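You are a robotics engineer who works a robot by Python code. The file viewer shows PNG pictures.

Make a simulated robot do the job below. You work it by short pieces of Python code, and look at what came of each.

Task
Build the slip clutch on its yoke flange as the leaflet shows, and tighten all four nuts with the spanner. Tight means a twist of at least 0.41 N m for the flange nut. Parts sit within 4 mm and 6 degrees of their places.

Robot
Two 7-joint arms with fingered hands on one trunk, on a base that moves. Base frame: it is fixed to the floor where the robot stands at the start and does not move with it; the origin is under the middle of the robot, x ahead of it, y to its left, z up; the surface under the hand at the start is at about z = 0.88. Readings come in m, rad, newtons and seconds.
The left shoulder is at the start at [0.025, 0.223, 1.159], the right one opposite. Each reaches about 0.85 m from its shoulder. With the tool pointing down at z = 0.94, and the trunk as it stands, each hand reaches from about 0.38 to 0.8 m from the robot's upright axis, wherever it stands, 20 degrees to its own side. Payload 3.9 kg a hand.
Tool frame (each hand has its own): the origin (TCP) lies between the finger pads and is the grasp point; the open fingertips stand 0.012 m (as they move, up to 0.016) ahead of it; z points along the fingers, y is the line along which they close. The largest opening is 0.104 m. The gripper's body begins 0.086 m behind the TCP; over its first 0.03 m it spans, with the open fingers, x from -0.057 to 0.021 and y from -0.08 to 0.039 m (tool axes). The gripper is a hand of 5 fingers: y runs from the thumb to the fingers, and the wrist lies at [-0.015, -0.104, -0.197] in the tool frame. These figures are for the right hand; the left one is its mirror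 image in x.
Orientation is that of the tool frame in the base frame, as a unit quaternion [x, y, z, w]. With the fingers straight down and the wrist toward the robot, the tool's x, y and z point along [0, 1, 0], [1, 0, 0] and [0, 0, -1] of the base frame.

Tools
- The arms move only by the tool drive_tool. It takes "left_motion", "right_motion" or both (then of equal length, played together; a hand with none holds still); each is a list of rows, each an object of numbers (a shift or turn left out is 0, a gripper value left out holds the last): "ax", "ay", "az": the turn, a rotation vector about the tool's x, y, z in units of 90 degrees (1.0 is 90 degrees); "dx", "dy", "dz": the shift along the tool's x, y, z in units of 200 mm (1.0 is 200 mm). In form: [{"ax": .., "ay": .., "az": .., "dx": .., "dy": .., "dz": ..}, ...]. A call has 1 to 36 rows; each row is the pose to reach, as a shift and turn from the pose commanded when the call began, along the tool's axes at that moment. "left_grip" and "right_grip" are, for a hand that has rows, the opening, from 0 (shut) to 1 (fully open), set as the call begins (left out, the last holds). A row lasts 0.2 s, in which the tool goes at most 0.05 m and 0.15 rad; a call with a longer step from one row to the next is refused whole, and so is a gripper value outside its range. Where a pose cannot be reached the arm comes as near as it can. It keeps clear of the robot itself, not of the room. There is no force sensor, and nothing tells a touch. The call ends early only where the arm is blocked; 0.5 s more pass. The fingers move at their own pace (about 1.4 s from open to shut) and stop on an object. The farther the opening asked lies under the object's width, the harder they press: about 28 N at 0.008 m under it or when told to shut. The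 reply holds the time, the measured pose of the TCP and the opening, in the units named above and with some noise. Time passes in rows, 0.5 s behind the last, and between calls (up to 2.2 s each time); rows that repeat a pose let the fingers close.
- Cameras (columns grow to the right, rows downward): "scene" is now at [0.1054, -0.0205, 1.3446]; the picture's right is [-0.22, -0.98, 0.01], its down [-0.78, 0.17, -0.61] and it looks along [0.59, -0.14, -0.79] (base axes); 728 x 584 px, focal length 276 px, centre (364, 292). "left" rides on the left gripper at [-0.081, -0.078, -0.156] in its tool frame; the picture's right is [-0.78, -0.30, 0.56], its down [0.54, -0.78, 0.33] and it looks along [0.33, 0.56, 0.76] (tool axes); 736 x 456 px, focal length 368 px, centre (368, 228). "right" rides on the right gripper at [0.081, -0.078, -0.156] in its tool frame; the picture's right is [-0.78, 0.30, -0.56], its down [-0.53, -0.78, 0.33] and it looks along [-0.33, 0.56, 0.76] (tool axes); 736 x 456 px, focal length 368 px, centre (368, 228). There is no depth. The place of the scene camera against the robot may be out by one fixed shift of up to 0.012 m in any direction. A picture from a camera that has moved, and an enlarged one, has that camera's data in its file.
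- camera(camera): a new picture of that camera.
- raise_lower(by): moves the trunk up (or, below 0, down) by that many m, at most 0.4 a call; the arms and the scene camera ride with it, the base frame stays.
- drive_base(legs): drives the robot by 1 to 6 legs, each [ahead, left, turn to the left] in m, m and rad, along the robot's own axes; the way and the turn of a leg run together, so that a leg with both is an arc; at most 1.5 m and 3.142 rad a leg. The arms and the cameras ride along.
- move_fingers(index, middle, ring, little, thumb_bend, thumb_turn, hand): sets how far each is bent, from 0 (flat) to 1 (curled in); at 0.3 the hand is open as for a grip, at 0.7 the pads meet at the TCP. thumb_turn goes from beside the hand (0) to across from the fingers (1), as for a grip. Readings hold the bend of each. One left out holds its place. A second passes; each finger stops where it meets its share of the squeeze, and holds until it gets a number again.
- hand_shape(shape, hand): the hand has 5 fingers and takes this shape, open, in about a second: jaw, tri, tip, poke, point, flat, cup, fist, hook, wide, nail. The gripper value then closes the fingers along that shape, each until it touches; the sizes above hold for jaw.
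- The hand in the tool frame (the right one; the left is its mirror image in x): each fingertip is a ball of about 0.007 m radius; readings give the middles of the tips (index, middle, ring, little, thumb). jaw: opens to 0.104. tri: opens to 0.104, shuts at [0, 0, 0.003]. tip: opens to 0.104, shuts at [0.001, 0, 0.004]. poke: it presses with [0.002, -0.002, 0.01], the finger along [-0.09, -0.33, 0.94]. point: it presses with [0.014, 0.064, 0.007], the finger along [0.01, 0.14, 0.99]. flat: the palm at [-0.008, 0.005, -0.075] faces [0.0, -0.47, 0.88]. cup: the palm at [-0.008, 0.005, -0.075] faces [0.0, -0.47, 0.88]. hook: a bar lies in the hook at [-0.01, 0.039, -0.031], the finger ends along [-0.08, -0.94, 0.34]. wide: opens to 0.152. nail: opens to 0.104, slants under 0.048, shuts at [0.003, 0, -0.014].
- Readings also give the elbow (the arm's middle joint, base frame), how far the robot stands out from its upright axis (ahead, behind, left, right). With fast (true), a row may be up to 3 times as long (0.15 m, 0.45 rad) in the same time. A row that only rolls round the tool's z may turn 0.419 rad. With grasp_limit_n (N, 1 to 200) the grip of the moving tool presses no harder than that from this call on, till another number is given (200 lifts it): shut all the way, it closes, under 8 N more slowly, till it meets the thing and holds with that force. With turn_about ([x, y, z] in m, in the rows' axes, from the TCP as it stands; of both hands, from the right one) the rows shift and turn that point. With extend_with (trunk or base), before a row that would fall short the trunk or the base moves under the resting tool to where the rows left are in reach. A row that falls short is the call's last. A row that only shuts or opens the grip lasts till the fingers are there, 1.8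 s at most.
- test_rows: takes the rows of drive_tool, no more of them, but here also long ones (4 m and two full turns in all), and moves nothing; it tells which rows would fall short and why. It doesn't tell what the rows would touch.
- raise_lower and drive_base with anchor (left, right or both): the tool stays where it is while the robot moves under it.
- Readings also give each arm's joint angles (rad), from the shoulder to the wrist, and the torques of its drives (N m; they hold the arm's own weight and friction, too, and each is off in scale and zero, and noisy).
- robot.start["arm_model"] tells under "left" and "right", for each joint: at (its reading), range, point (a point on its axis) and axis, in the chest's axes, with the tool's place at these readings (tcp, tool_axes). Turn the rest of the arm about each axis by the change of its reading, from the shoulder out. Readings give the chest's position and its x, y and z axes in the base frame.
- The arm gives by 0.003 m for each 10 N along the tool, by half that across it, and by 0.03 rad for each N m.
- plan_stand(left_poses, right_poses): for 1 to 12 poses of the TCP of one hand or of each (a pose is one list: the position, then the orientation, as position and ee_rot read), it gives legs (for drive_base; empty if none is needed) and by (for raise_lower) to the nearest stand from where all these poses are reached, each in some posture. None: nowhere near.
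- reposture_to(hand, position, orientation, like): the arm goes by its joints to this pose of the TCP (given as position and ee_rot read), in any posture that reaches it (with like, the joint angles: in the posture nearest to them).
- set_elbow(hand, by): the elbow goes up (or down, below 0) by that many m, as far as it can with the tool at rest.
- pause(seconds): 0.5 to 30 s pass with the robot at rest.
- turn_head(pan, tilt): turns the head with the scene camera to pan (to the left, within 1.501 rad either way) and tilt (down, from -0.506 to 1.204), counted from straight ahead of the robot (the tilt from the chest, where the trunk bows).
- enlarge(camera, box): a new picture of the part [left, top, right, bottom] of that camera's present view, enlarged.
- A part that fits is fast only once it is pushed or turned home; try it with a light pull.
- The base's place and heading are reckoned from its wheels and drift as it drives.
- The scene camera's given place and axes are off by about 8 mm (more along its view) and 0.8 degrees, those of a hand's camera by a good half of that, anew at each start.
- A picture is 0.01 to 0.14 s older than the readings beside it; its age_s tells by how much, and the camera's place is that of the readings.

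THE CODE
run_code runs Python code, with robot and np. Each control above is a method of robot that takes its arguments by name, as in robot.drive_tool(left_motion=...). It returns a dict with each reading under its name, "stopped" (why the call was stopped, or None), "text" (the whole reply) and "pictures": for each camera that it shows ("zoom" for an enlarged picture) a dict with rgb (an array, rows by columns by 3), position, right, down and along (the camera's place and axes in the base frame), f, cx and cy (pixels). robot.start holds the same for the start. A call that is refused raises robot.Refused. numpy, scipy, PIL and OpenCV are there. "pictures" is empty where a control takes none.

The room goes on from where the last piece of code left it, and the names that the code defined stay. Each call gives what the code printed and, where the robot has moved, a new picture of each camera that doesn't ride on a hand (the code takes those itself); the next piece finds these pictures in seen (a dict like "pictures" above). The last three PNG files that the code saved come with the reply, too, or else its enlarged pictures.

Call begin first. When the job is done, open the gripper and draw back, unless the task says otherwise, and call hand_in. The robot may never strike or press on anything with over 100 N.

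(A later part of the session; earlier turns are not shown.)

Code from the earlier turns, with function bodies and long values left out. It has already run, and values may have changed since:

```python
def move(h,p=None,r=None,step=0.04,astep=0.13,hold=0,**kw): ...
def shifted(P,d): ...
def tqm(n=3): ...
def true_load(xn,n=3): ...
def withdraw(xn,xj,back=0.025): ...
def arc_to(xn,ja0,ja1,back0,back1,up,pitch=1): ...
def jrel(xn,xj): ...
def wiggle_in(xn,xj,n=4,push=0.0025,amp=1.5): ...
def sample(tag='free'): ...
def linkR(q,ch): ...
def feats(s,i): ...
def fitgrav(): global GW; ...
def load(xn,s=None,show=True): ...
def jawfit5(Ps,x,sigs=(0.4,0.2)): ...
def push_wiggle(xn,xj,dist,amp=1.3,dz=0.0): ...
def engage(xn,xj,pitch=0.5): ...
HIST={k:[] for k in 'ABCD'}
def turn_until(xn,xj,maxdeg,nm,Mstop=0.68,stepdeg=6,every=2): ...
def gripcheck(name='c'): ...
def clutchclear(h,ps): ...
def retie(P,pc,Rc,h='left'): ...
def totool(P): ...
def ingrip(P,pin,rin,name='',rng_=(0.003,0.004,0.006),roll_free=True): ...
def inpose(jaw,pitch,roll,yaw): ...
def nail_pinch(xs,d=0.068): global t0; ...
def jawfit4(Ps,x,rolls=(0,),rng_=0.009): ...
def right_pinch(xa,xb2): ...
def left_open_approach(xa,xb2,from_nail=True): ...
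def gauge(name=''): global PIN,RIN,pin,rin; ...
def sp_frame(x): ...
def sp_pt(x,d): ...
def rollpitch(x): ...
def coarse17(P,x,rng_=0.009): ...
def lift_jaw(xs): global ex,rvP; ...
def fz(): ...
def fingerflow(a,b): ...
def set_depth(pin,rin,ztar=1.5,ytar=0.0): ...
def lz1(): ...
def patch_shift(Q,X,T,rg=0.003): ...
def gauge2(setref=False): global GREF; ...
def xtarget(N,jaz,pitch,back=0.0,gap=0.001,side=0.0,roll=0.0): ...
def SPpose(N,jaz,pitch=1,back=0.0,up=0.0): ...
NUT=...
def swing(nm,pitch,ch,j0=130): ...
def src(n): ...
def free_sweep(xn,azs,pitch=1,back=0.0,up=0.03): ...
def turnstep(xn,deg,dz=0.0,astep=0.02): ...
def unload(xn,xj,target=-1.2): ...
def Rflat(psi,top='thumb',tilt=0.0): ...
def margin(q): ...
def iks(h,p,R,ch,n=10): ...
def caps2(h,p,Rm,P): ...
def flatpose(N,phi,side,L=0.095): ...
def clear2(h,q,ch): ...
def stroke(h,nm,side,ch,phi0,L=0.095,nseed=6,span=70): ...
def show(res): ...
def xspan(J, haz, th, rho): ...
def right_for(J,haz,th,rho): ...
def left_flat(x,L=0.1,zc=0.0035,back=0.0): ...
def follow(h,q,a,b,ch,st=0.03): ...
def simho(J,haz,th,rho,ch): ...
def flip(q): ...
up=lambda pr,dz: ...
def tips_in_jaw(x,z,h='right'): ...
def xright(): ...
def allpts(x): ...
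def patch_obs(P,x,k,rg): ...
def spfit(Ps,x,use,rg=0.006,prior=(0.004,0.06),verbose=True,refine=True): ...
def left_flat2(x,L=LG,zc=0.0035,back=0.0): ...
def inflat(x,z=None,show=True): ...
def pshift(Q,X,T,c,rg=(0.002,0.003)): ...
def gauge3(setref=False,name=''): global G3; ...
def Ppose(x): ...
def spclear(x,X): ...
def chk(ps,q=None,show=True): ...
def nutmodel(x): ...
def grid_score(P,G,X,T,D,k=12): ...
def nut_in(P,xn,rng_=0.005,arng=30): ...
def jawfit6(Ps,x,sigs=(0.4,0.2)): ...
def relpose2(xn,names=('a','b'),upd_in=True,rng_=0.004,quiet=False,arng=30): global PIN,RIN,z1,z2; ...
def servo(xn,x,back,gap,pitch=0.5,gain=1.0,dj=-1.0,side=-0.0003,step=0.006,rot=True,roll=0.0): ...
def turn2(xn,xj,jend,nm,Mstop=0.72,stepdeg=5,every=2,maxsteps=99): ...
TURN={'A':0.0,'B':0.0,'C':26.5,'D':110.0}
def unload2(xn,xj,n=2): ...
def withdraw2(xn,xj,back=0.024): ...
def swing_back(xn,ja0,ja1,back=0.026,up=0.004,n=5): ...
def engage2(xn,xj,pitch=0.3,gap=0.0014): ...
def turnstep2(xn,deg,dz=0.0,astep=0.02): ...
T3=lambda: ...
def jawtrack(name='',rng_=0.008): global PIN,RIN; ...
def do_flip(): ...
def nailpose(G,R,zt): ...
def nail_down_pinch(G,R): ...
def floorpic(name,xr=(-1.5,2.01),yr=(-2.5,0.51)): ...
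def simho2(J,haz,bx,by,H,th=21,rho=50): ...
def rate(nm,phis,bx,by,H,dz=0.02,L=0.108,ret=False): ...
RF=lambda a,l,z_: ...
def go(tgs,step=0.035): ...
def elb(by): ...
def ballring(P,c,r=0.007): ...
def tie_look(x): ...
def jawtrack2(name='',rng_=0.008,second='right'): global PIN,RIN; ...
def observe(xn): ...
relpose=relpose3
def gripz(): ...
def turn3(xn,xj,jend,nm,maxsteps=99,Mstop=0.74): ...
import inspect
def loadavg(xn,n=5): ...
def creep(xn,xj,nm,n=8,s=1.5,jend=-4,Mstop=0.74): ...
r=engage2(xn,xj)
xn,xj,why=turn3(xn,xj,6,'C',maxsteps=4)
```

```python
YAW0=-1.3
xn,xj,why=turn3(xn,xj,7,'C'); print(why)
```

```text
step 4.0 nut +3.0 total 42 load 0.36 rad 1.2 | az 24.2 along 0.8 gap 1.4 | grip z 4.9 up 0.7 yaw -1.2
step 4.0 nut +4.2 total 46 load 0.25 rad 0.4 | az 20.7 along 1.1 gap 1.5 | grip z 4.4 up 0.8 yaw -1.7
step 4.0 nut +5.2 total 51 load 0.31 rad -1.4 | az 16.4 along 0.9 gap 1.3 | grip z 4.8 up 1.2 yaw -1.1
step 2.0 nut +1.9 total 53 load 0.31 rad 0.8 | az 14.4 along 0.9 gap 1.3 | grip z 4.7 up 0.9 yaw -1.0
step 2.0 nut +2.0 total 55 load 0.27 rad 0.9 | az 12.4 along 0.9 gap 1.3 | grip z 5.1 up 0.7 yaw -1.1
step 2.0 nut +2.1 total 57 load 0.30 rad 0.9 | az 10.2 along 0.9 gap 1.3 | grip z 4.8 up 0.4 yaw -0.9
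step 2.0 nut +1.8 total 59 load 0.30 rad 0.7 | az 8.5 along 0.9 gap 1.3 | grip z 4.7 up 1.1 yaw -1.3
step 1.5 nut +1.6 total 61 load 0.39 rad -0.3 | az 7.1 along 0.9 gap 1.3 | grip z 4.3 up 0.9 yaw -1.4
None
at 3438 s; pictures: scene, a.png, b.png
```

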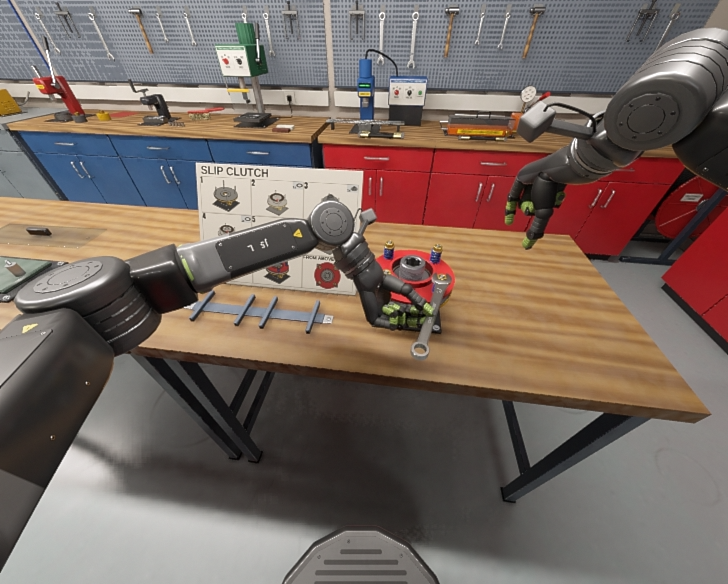

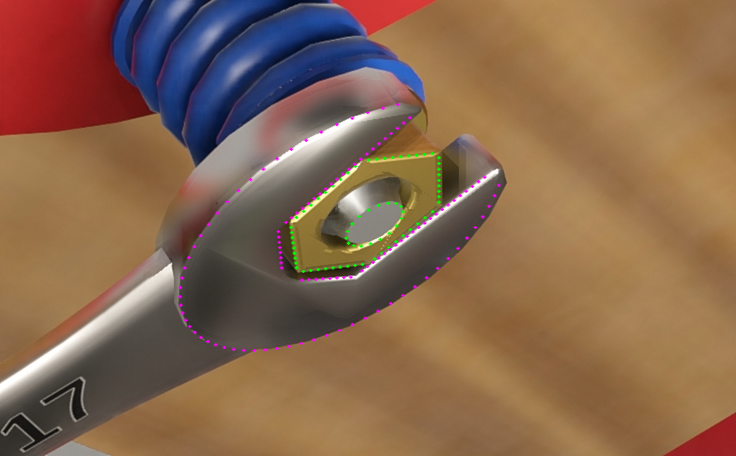

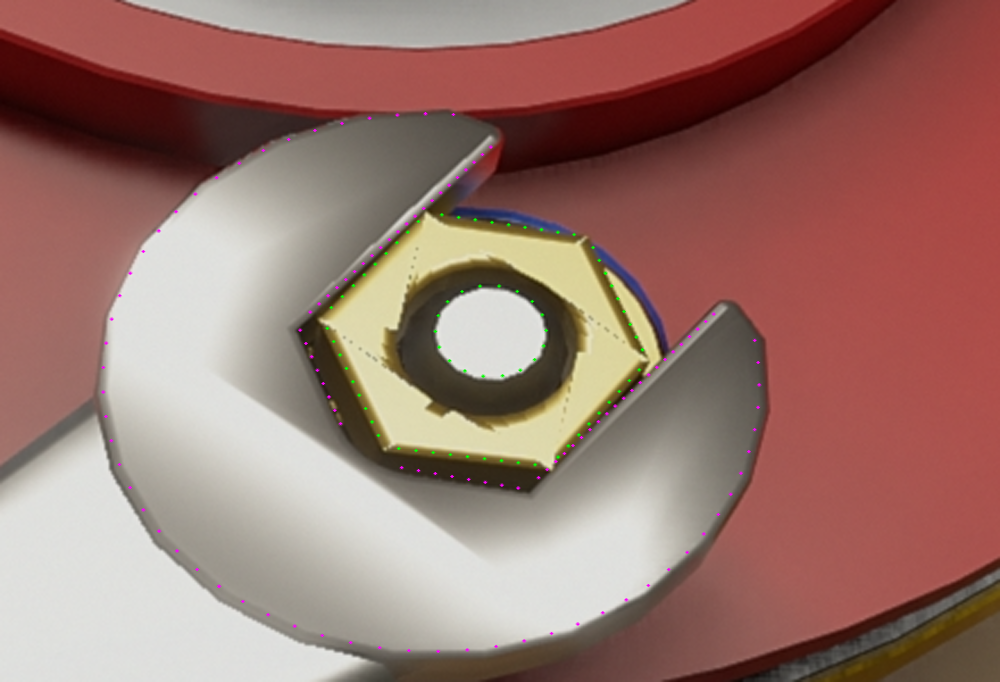

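```python
xn,xj=unload2(xn,xj)
M,_=load(xn); print(gripz(), jrel(xn,xj), np.degrees(xn[3]))
```

```text
unload: M 0.11
  unload: M 0.05
corner 11.0 (-0.5; 0.64 0.78; d [-0.4  1.5 -1.2]) | jaw az 8.7 mis -2.3 along 1.1 side 0.1 gap 1.3 pitch -0.1 roll -0.5 sc [0.62 0.67]
  in hand: jaw [-109.1   -6.3   -1.6] grip y -2.3 z 4.3 | jaw up 0.8 roll -8.7 yaw -0.5
   LOAD 0.05 +-0.07 N m  (radial 2.6 N, fz 0.2, grip moment 0.04)
(np.float64(4.337483317861214), np.float64(0.7927579799299126), np.float64(-0.544406889827032)) [ 0.0011  0.0001 -0.0002] 10.95005859506719
at 3440 s; pictures: scene, 5384_zoom.png, 5386_zoom.png
```

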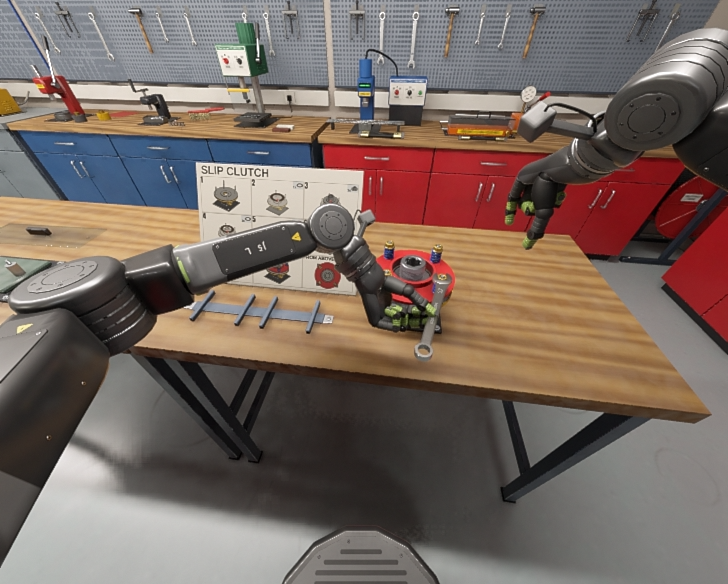

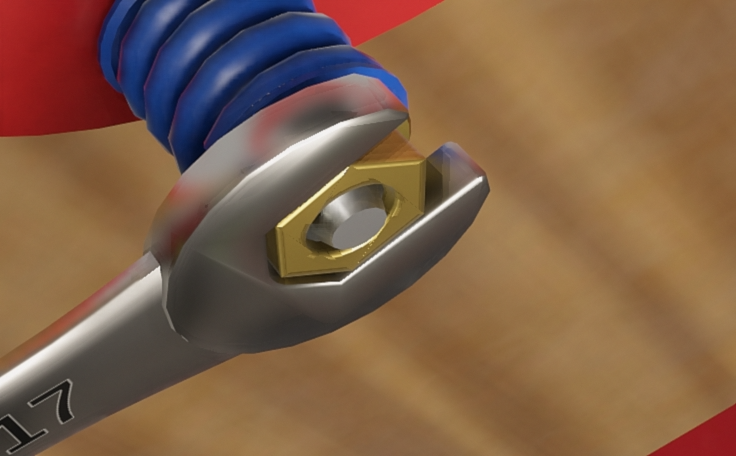

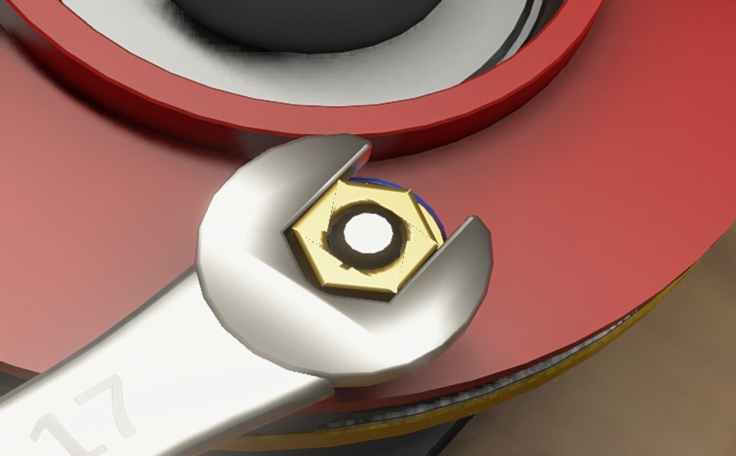

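```python
ok=withdraw2(xn,xj); print(ok); NUT['C']=xn.copy()
```

```text
LOAD -0.08 +-0.07 N m  (radial -0.7 N, fz 0.4, grip moment -0.00)
  SLIP letters along -1.52 out 1.23 | 17 along -1.60 out 7.93 | at grip out -0.78 | sc 0.49 0.58 tips y [ 4.   5.  -7.9] t 3441.9
True
at 3442 s; pictures: scene, 5390_zoom.png
```

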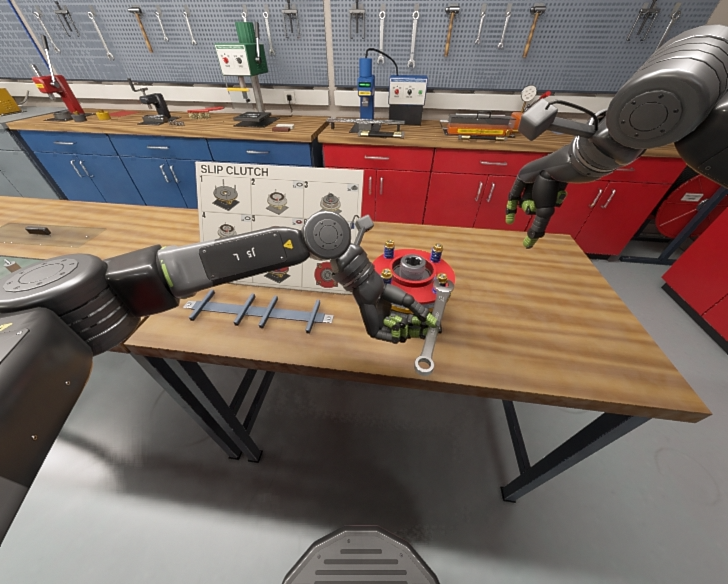

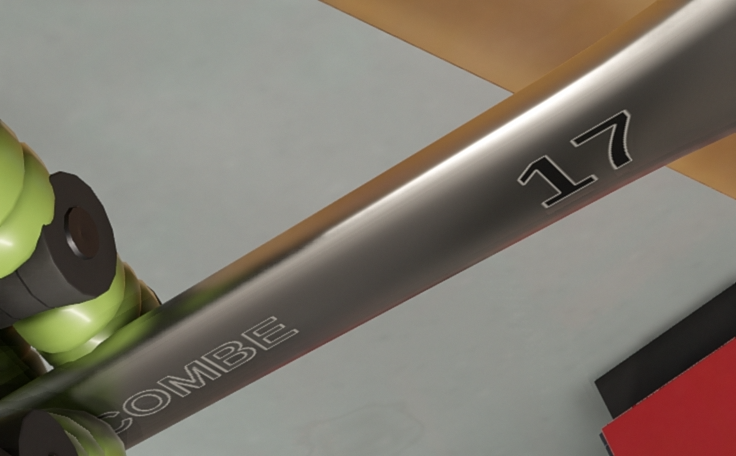

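```python
xn,xj=relpose(xn,arng=6,rng_=0.006)
```

```text
corner 11.2 (+1.1; 0.54 0.78; d [ 1.3  0.4 -1.3]) | jaw az 9.0 mis -2.2 along -24.0 side 0.3 gap 3.4 pitch 0.7 roll 0.5 sc [0.53 0.75]
  in hand: jaw [-108.5   -8.3   -1.9] grip y -2.7 z 4.5 | jaw up 1.6 roll -7.7 yaw -0.8
at 3442 s; pictures: a.png, b.png
```

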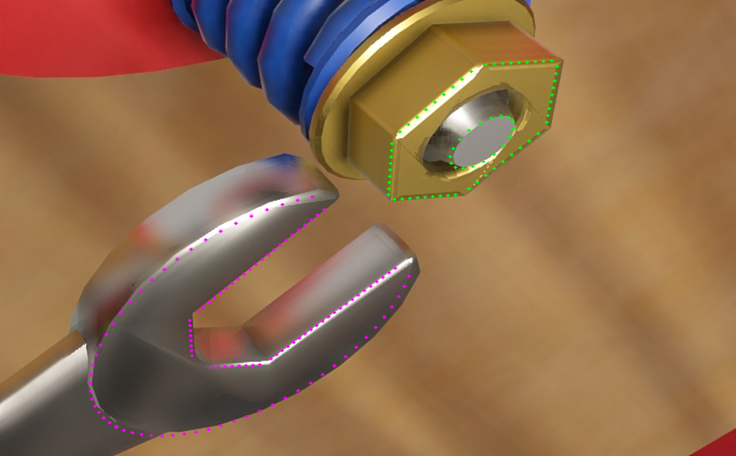

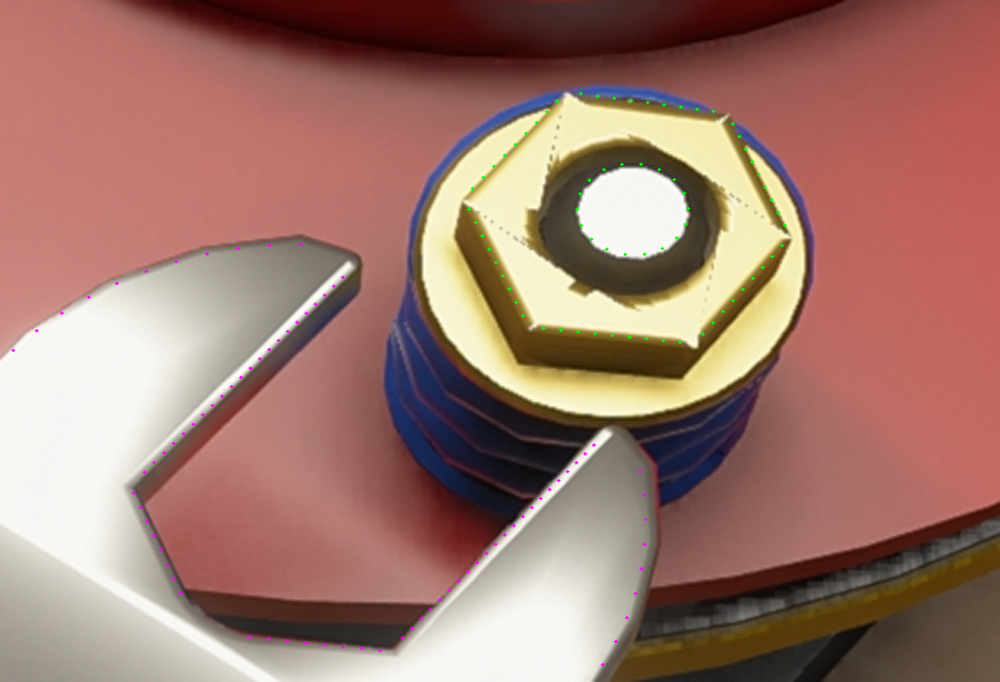

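```python
swing_back(xn,9,71,back=0.025,up=0.003)
xn,xj=relpose(xn,arng=6,rng_=0.006)
```

```text
corner 10.7 (+0.5; 0.66 0.77; d [-0.1 -0.2  0.2]) | jaw az 70.5 mis -0.3 along -26.5 side 1.4 gap 5.0 pitch -0.2 roll -1.3 sc [0.61 0.59]
  in hand: jaw [-109.    -8.8   -1.7] grip y -2.4 z 3.8 | jaw up 2.1 roll -9.1 yaw -0.3
at 3447 s; pictures: scene, a.png, b.png
```

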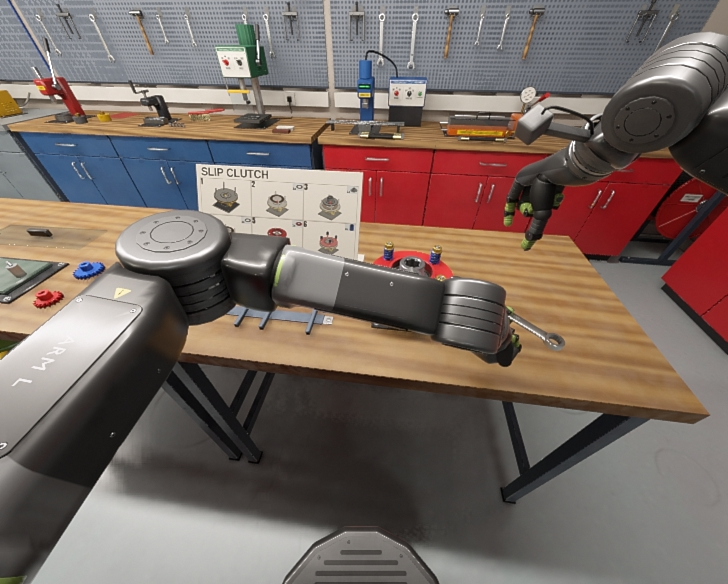

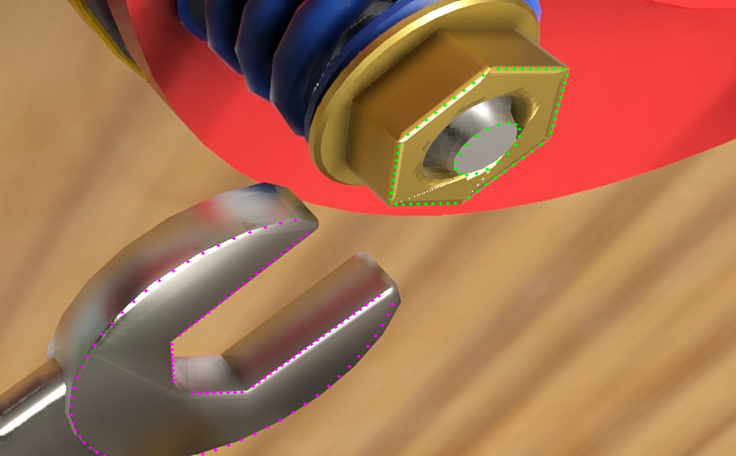

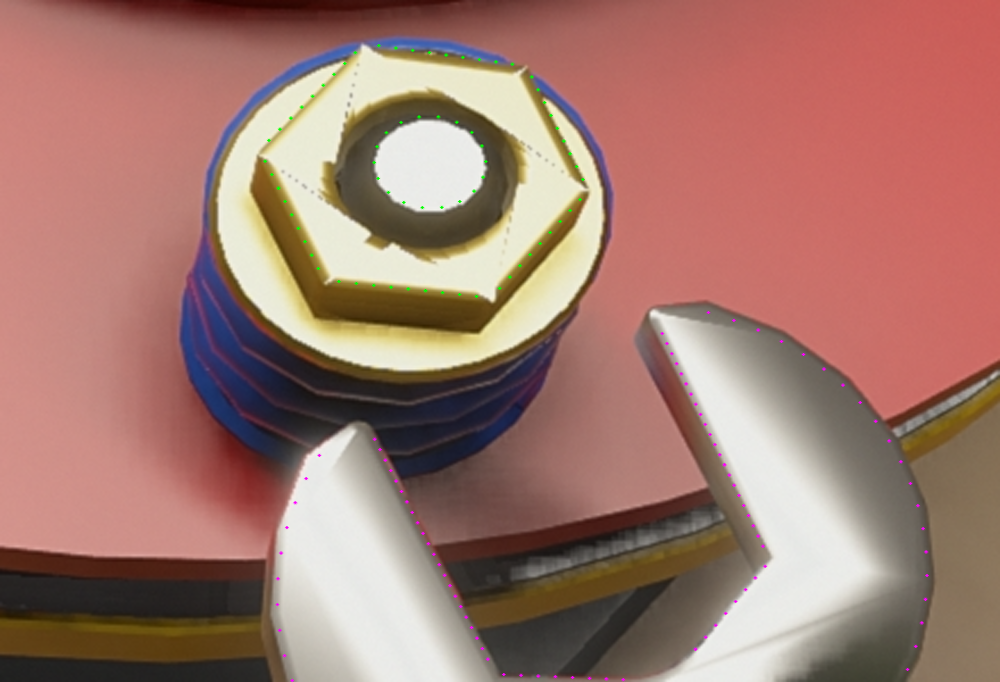

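```python
r=engage2(xn,xj); print(r)
```

```text
corner 11.1 (+0.6; 0.64 0.78; d [-0.2  0.2 -0.4]) | jaw az 69.6 mis -1.4 along -19.3 side -0.7 gap 1.3 pitch 0.1 roll -0.2 sc [0.64 0.62]
  in hand: jaw [-108.9   -9.2   -2.3] grip y -2.3 z 3.6 | jaw up 2.3 roll -9.0 yaw -0.5
corner 10.3 (+1.8; 0.64 0.77; d [-0.4 -0.4  0.2]) | jaw az 69.7 mis -0.7 along -13.9 side -0.2 gap 1.0 pitch -0.2 roll -0.5 sc [0.63 0.63]
  in hand: jaw [-109.    -8.9   -1.4] grip y -2.1 z 4.4 | jaw up 2.3 roll -9.3 yaw -0.4
   LOAD -0.05 +-0.11 N m  (radial 0.3 N, fz 0.2, grip moment 0.04)
corner 10.9 (+0.7; 0.54 0.73; d [-0.2  1.  -1.2]) | jaw az 69.4 mis -1.5 along -6.7 side -0.4 gap 2.1 pitch 0.3 roll -0.0 sc [0.61 0.64]
  in hand: jaw [-108.9   -9.5   -1.8] grip y -2.2 z 3.5 | jaw up 2.5 roll -9.1 yaw -0.2
   LOAD 0.05 +-0.10 N m  (radial 0.0 N, fz -0.2, grip moment -0.02)
corner 11.4 (+0.2; 0.59 0.74; d [ 0.2  0.2 -0.1]) | jaw az 69.8 mis -1.6 along -0.3 side -0.4 gap 1.6 pitch 0.6 roll -0.6 sc [0.6  0.63]
  in hand: jaw [-108.8   -9.6   -1.4] grip y -2.2 z 4.6 | jaw up 2.6 roll -9.4 yaw -0.6
   LOAD 0.05 +-0.10 N m  (radial 0.2 N, fz -0.1, grip moment 0.06)
(array([ 0.407 , -0.3099,  1.0275,  0.1986,  0.    ,  0.    ]), array([ 0.4073, -0.3103,  1.0276,  1.2175,  0.0023, -0.0146]), np.True_)
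at 3454 s; pictures: scene, a.png, b.png
```

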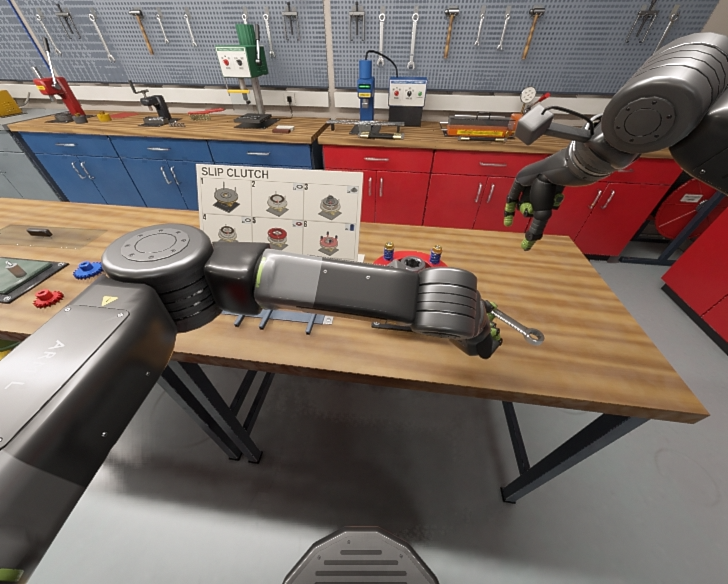

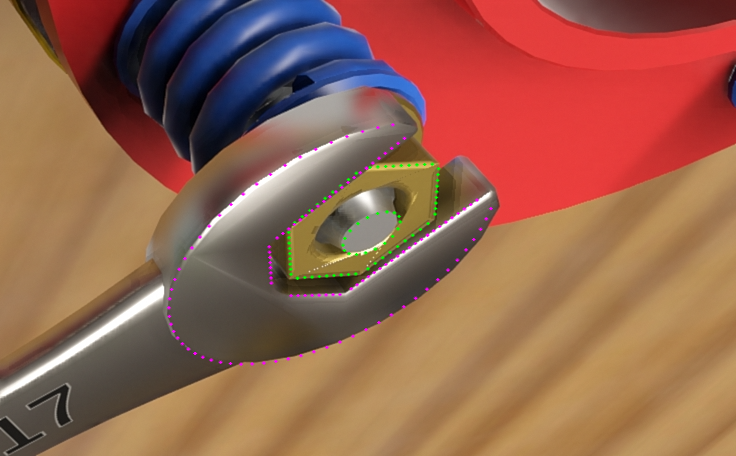

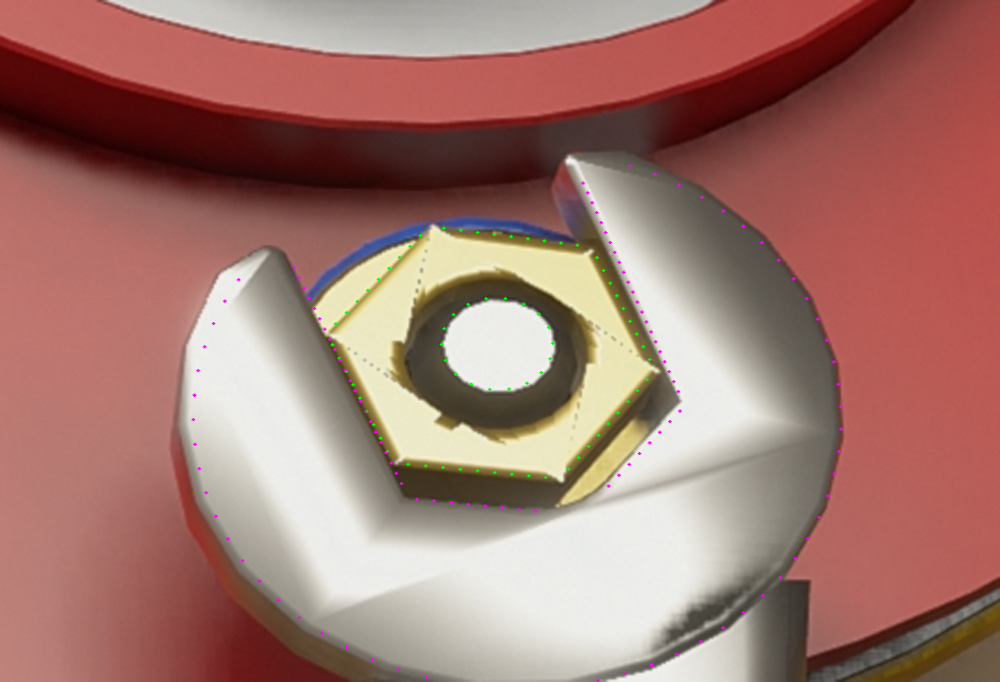

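```python
xn,xj,_=r; TURN['C']=26.5+(44.2-11.0); YAW0=-1.5
xn,xj,why=turn3(xn,xj,4,'C',maxsteps=10); print(why)
```

```text
step 2.0 nut +1.9 total 62 load 0.03 rad -0.5 | az 67.5 along 0.6 gap 1.3 | grip z 3.3 up 2.6 yaw -0.3
step 2.0 nut +0.8 total 62 load 0.49 rad 0.6 | az 66.6 along 0.7 gap 1.3 | grip z 3.2 up 2.4 yaw -1.5
step 2.0 nut +2.2 total 65 load 0.39 rad 0.7 | az 64.2 along 0.7 gap 1.3 | grip z 3.3 up 2.8 yaw -1.0
step 2.0 nut +1.6 total 66 load 0.51 rad 0.7 | az 62.5 along 0.6 gap 1.5 | grip z 3.4 up 2.5 yaw -1.3
step 2.0 nut +2.0 total 68 load 0.57 rad 0.6 | az 60.6 along 0.6 gap 1.5 | grip z 4.0 up 2.4 yaw -1.2
step 2.0 nut +2.3 total 70 load 0.50 rad 0.3 | az 58.5 along 0.6 gap 1.4 | grip z 3.9 up 2.3 yaw -1.5
step 2.0 nut +2.3 total 73 load 0.39 rad 0.5 | az 57.3 along 0.7 gap 1.6 | grip z 4.7 up 2.5 yaw -2.2
step 2.0 nut +1.8 total 74 load 0.20 rad 0.6 | az 54.7 along 0.6 gap 1.5 | grip z 4.4 up 2.4 yaw -1.5
step 2.0 nut +2.0 total 77 load 0.48 rad -0.2 | az 53.1 along 0.6 gap 1.6 | grip z 4.7 up 2.4 yaw -1.9
step 2.0 nut +2.0 total 79 load 0.49 rad -0.0 | az 51.2 along 0.6 gap 1.6 | grip z 4.7 up 2.9 yaw -2.2
None
at 3462 s; pictures: scene, a.png, b.png
```

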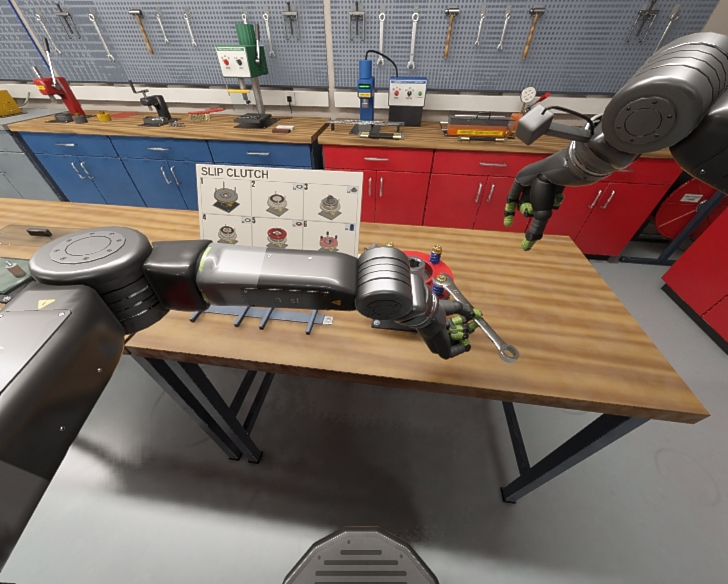

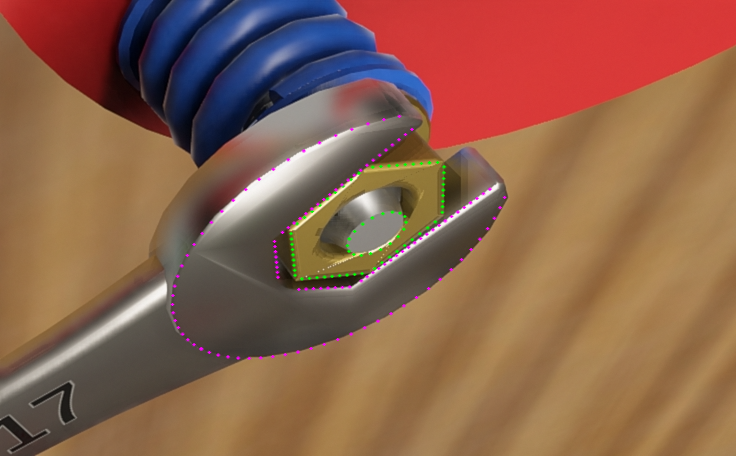

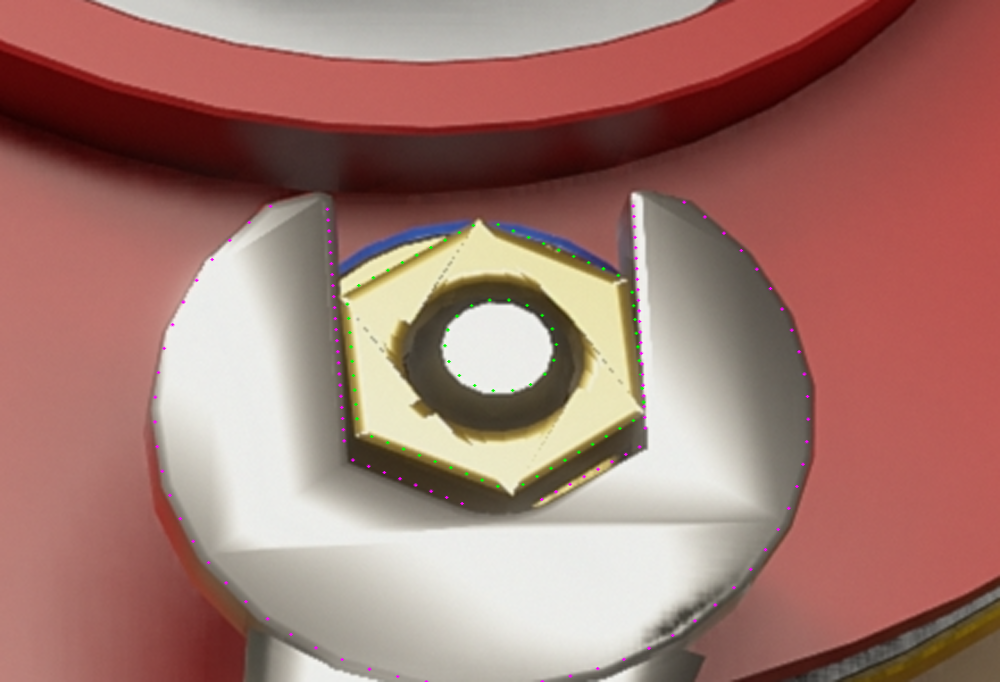

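```python
YAW0=-1.9
xn,xj,why=turn3(xn,xj,4,'C',maxsteps=9); print(why)
```

```text
step 2.0 nut +1.4 total 80 load 0.52 rad -0.8 | az 49.6 along 0.6 gap 1.6 | grip z 4.7 up 2.8 yaw -2.6
step 2.0 nut +1.6 total 82 load 0.65 rad 0.2 | az 47.4 along 0.5 gap 1.6 | grip z 4.9 up 2.6 yaw -2.2
step 2.0 nut +2.1 total 84 load 0.44 rad 0.8 | az 45.5 along 0.7 gap 1.6 | grip z 4.6 up 2.3 yaw -2.3
step 2.0 nut +1.6 total 85 load 0.57 rad -0.2 | az 43.6 along 0.6 gap 1.6 | grip z 4.7 up 2.9 yaw -2.2
step 2.0 nut +2.2 total 87 load 0.52 rad 0.0 | az 41.3 along 0.6 gap 1.6 | grip z 4.9 up 2.8 yaw -2.2
step 2.0 nut +1.9 total 89 load 0.62 rad -0.5 | az 39.6 along 0.7 gap 1.5 | grip z 4.5 up 2.3 yaw -2.2
step 2.0 nut +1.9 total 91 load 0.49 rad -0.4 | az 37.5 along 0.7 gap 1.6 | grip z 4.7 up 2.6 yaw -2.3
step 2.0 nut +2.6 total 94 load 0.49 rad -0.4 | az 35.4 along 0.7 gap 1.6 | grip z 4.6 up 2.8 yaw -2.2
step 2.0 nut +2.1 total 96 load 0.56 rad -1.1 | az 33.6 along 0.7 gap 1.6 | grip z 4.4 up 2.4 yaw -2.4
None
at 3469 s; pictures: scene, a.png, b.png
```

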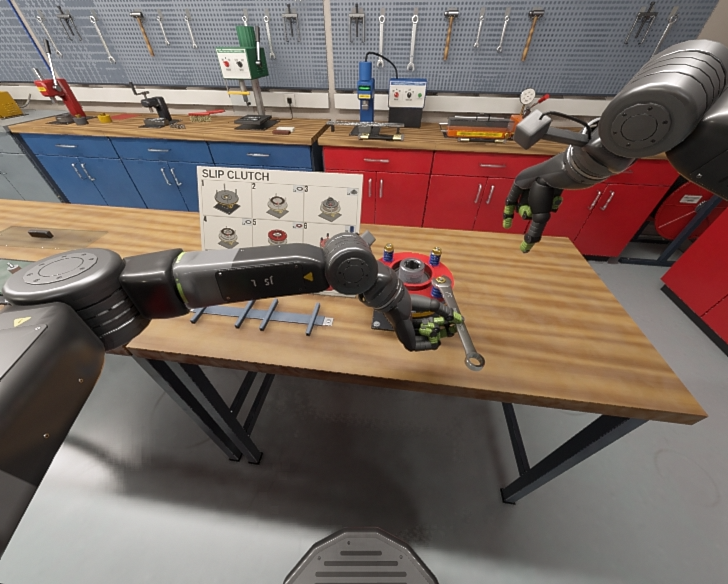

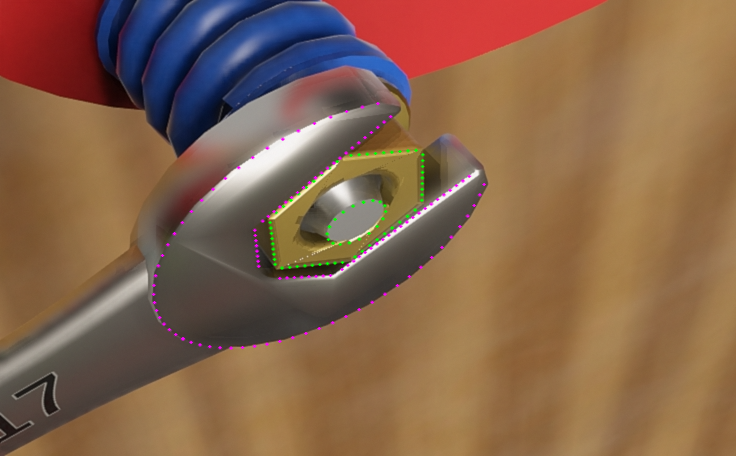

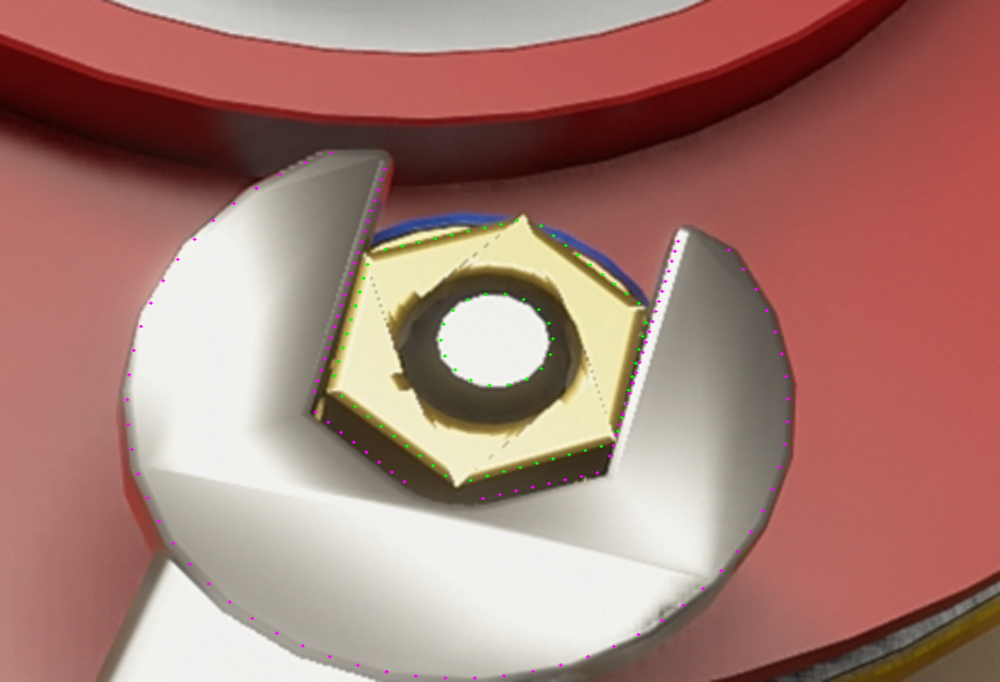

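```python
YAW0=-2.2
xn,xj,why=turn3(xn,xj,4,'C',maxsteps=8); print(why)
```

```text
step 2.0 nut +1.5 total 97 load 0.57 rad -1.4 | az 31.6 along 0.7 gap 1.6 | grip z 4.9 up 2.2 yaw -2.6
step 2.0 nut +1.7 total 99 load 0.64 rad -0.6 | az 29.8 along 0.5 gap 1.6 | grip z 4.1 up 2.8 yaw -2.7
step 2.0 nut +0.3 total 99 load 0.65 rad -0.4 | az 27.5 along 0.5 gap 1.5 | grip z 4.3 up 2.6 yaw -2.3
STOP nut stands
nut stands
at 3471 s; pictures: scene, a.png, b.png
```

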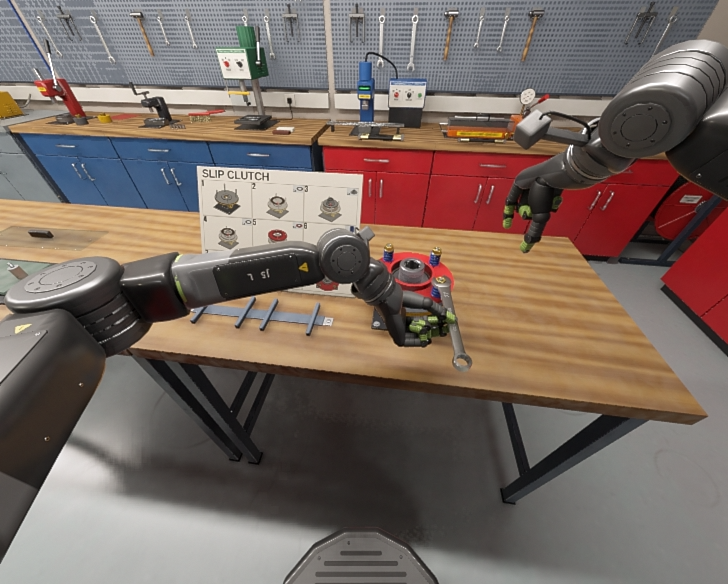

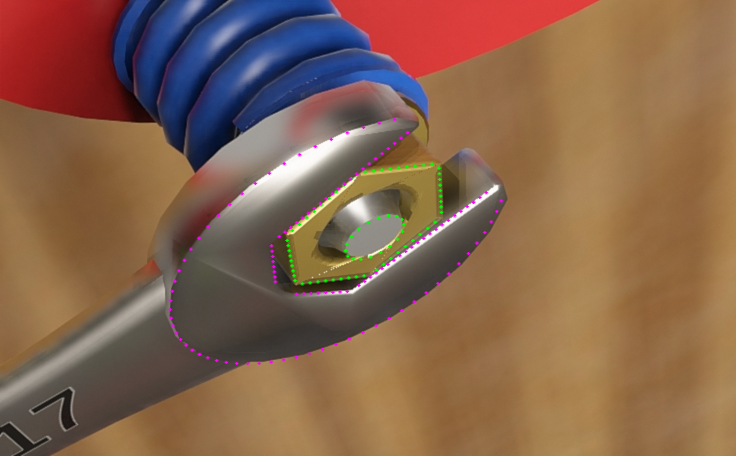

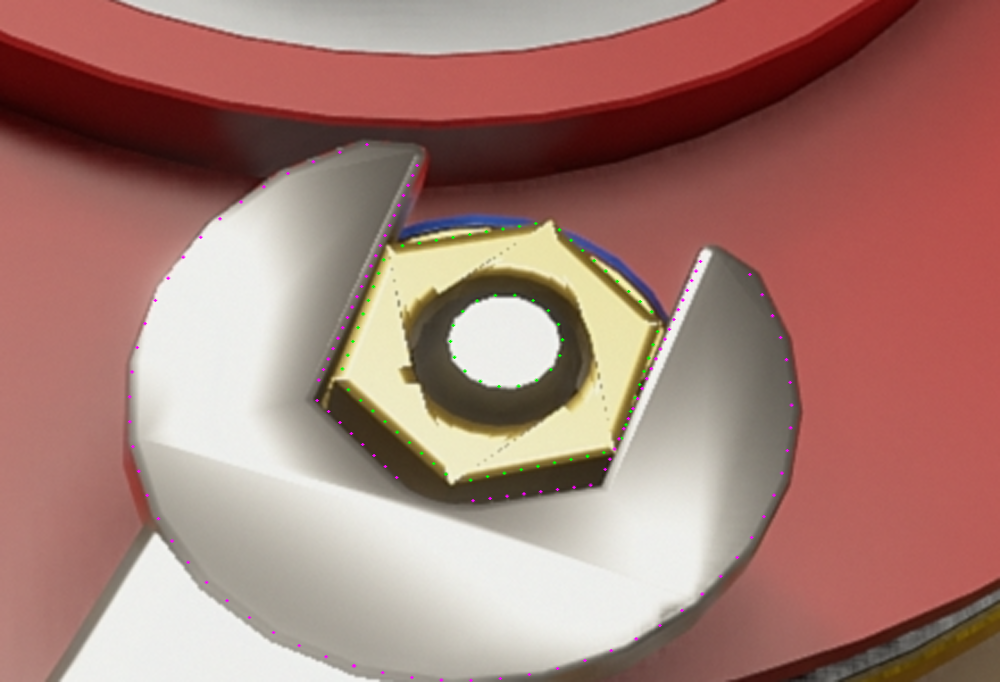

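```python
YAW0=-2.3
xn,xj,why=creep(xn,xj,'C',n=9,jend=2,Mstop=0.78); print(why)
```

```text
step 1.5 nut +1.2 total 100.5 load 0.60 rad -0.8 | az 26.3 (-1.2) along 0.4 gap 1.5 | grip z 5.0 up 2.8 yaw -2.6
step 1.5 nut +1.6 total 102.1 load 0.50 rad 0.7 | az 24.7 (-1.6) along 0.5 gap 1.5 | grip z 4.6 up 2.6 yaw -2.4
step 1.5 nut +2.0 total 104.1 load 0.64 rad 0.6 | az 22.8 (-1.9) along 0.5 gap 1.3 | grip z 4.4 up 2.3 yaw -2.0
step 1.5 nut +1.2 total 105.3 load 0.59 rad 0.5 | az 21.9 (-0.9) along 0.7 gap 1.5 | grip z 4.5 up 2.6 yaw -2.7
step 1.5 nut +1.9 total 107.1 load 0.40 rad 1.0 | az 20.2 (-1.7) along 0.5 gap 1.5 | grip z 4.4 up 2.8 yaw -2.4
step 1.5 nut +2.0 total 109.1 load 0.55 rad -0.7 | az 18.9 (-1.3) along 0.4 gap 1.6 | grip z 4.2 up 2.7 yaw -2.5
step 1.5 nut +1.1 total 110.3 load 0.51 rad 0.3 | az 17.4 (-1.4) along 0.5 gap 1.3 | grip z 4.3 up 2.7 yaw -3.0
step 1.5 nut +3.0 total 113.3 load 0.58 rad 0.6 | az 15.5 (-1.9) along 0.5 gap 1.4 | grip z 4.2 up 2.8 yaw -2.3
step 1.5 nut +0.2 total 113.5 load 0.62 rad 0.1 | az 14.7 (-0.8) along 0.5 gap 1.5 | grip z 4.4 up 2.4 yaw -3.0
None
at 3478 s; pictures: scene, a.png, b.png
```

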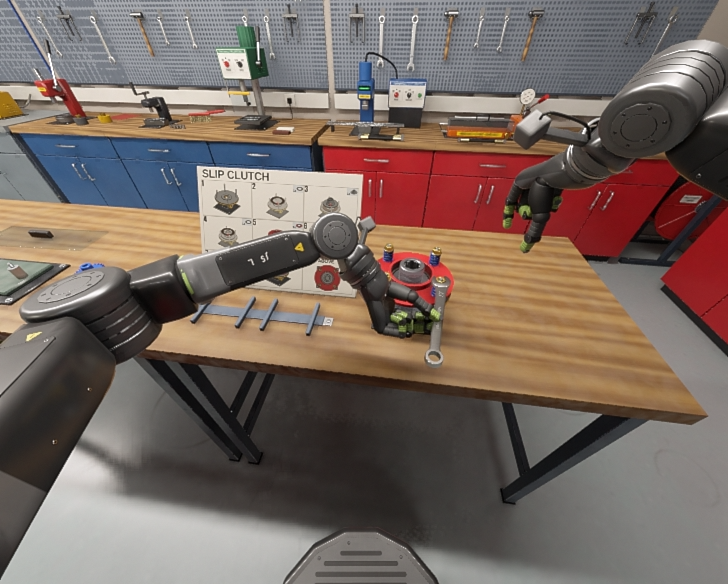

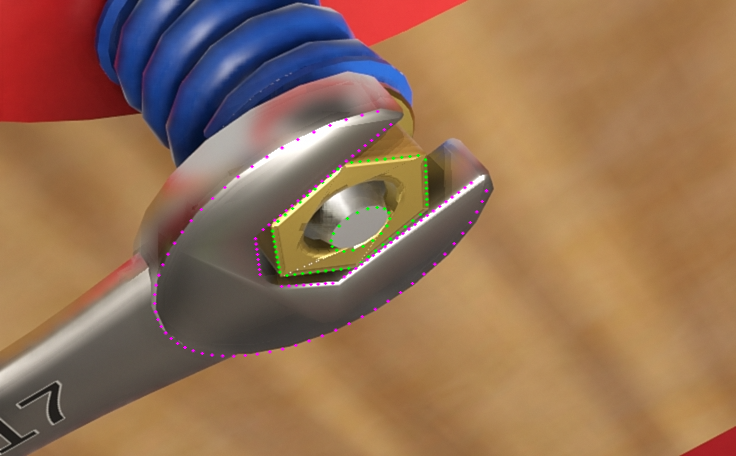

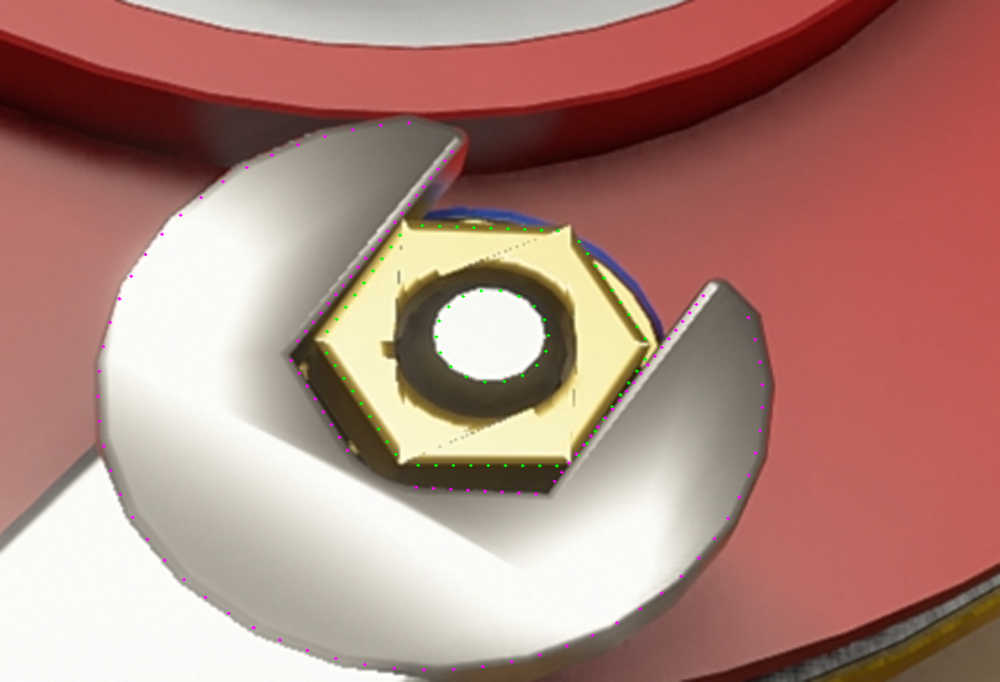

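```python
YAW0=-2.5
xn,xj,why=creep(xn,xj,'C',n=9,s=1.2,jend=2,Mstop=0.76); print(why)
```

```text
step 1.2 nut +0.3 total 113.9 load 0.97 rad -1.1 | az 13.2 (-1.5) along 0.5 gap 1.5 | grip z 3.4 up 1.9 yaw -3.0
STOP load
load
at 3479 s; pictures: scene, a.png, b.png
```

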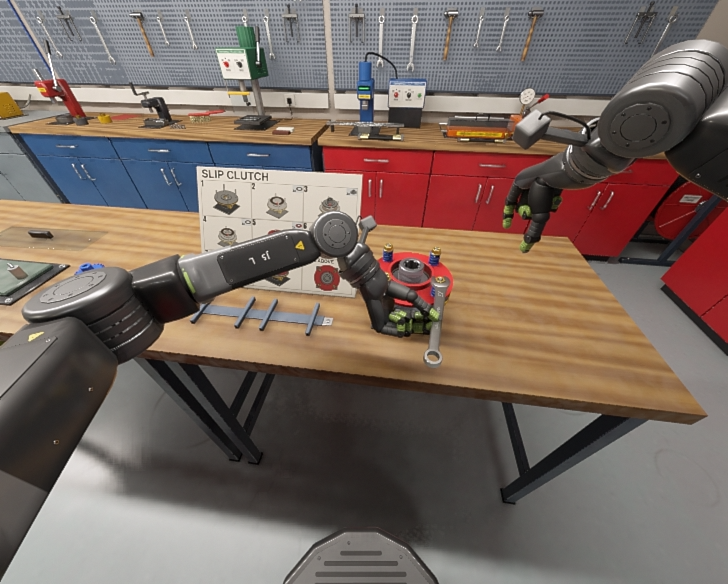

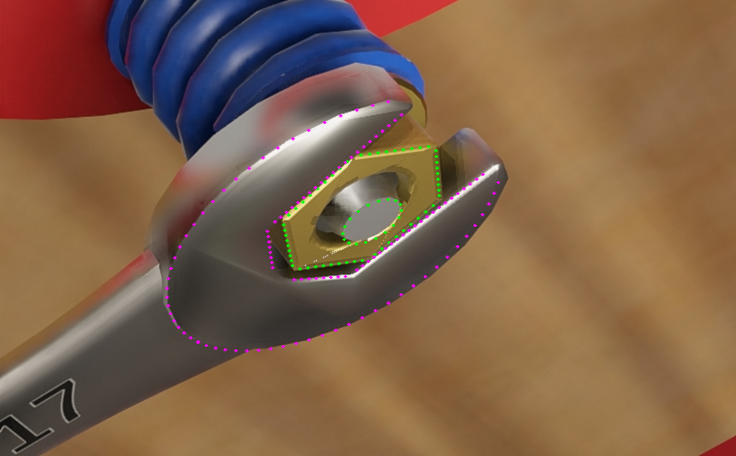

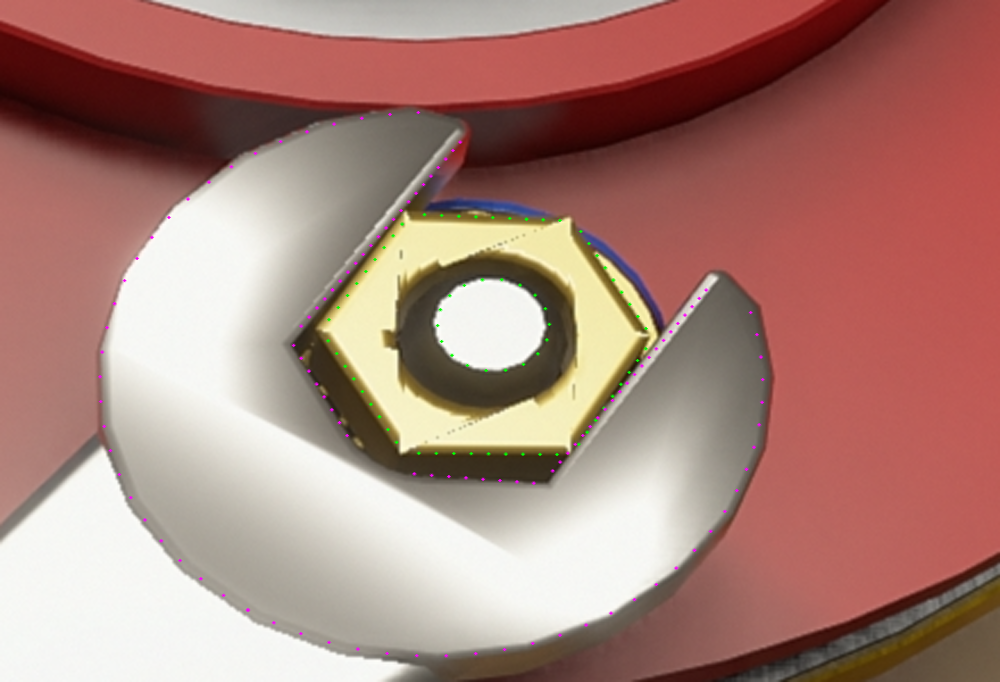

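```python
xn,xj=unload2(xn,xj)
M,_=load(xn); print(gripz(), jrel(xn,xj), np.degrees(xn[3]))
```

```text
unload: M 0.67
  unload: M 0.39
  unload: M 0.12
corner 18.4 (-0.2; 0.63 0.76; d [ 0.5  0.3 -0.6]) | jaw az 15.6 mis -2.7 along 0.8 side 0.4 gap 1.6 pitch 0.8 roll -0.0 sc [0.63 0.65]
  in hand: jaw [-108.5  -10.4   -3.8] grip y -2.3 z 4.2 | jaw up 2.9 roll -8.7 yaw -1.6
   LOAD 0.12 +-0.07 N m  (radial 2.6 N, fz 0.2, grip moment 0.03)
(np.float64(4.220503362261747), np.float64(2.9183898475014254), np.float64(-1.6349522197807493)) [0.0008 0.0004 0.0001] 18.39713745674401
at 3481 s; pictures: scene, 5596_zoom.png, 5598_zoom.png
```

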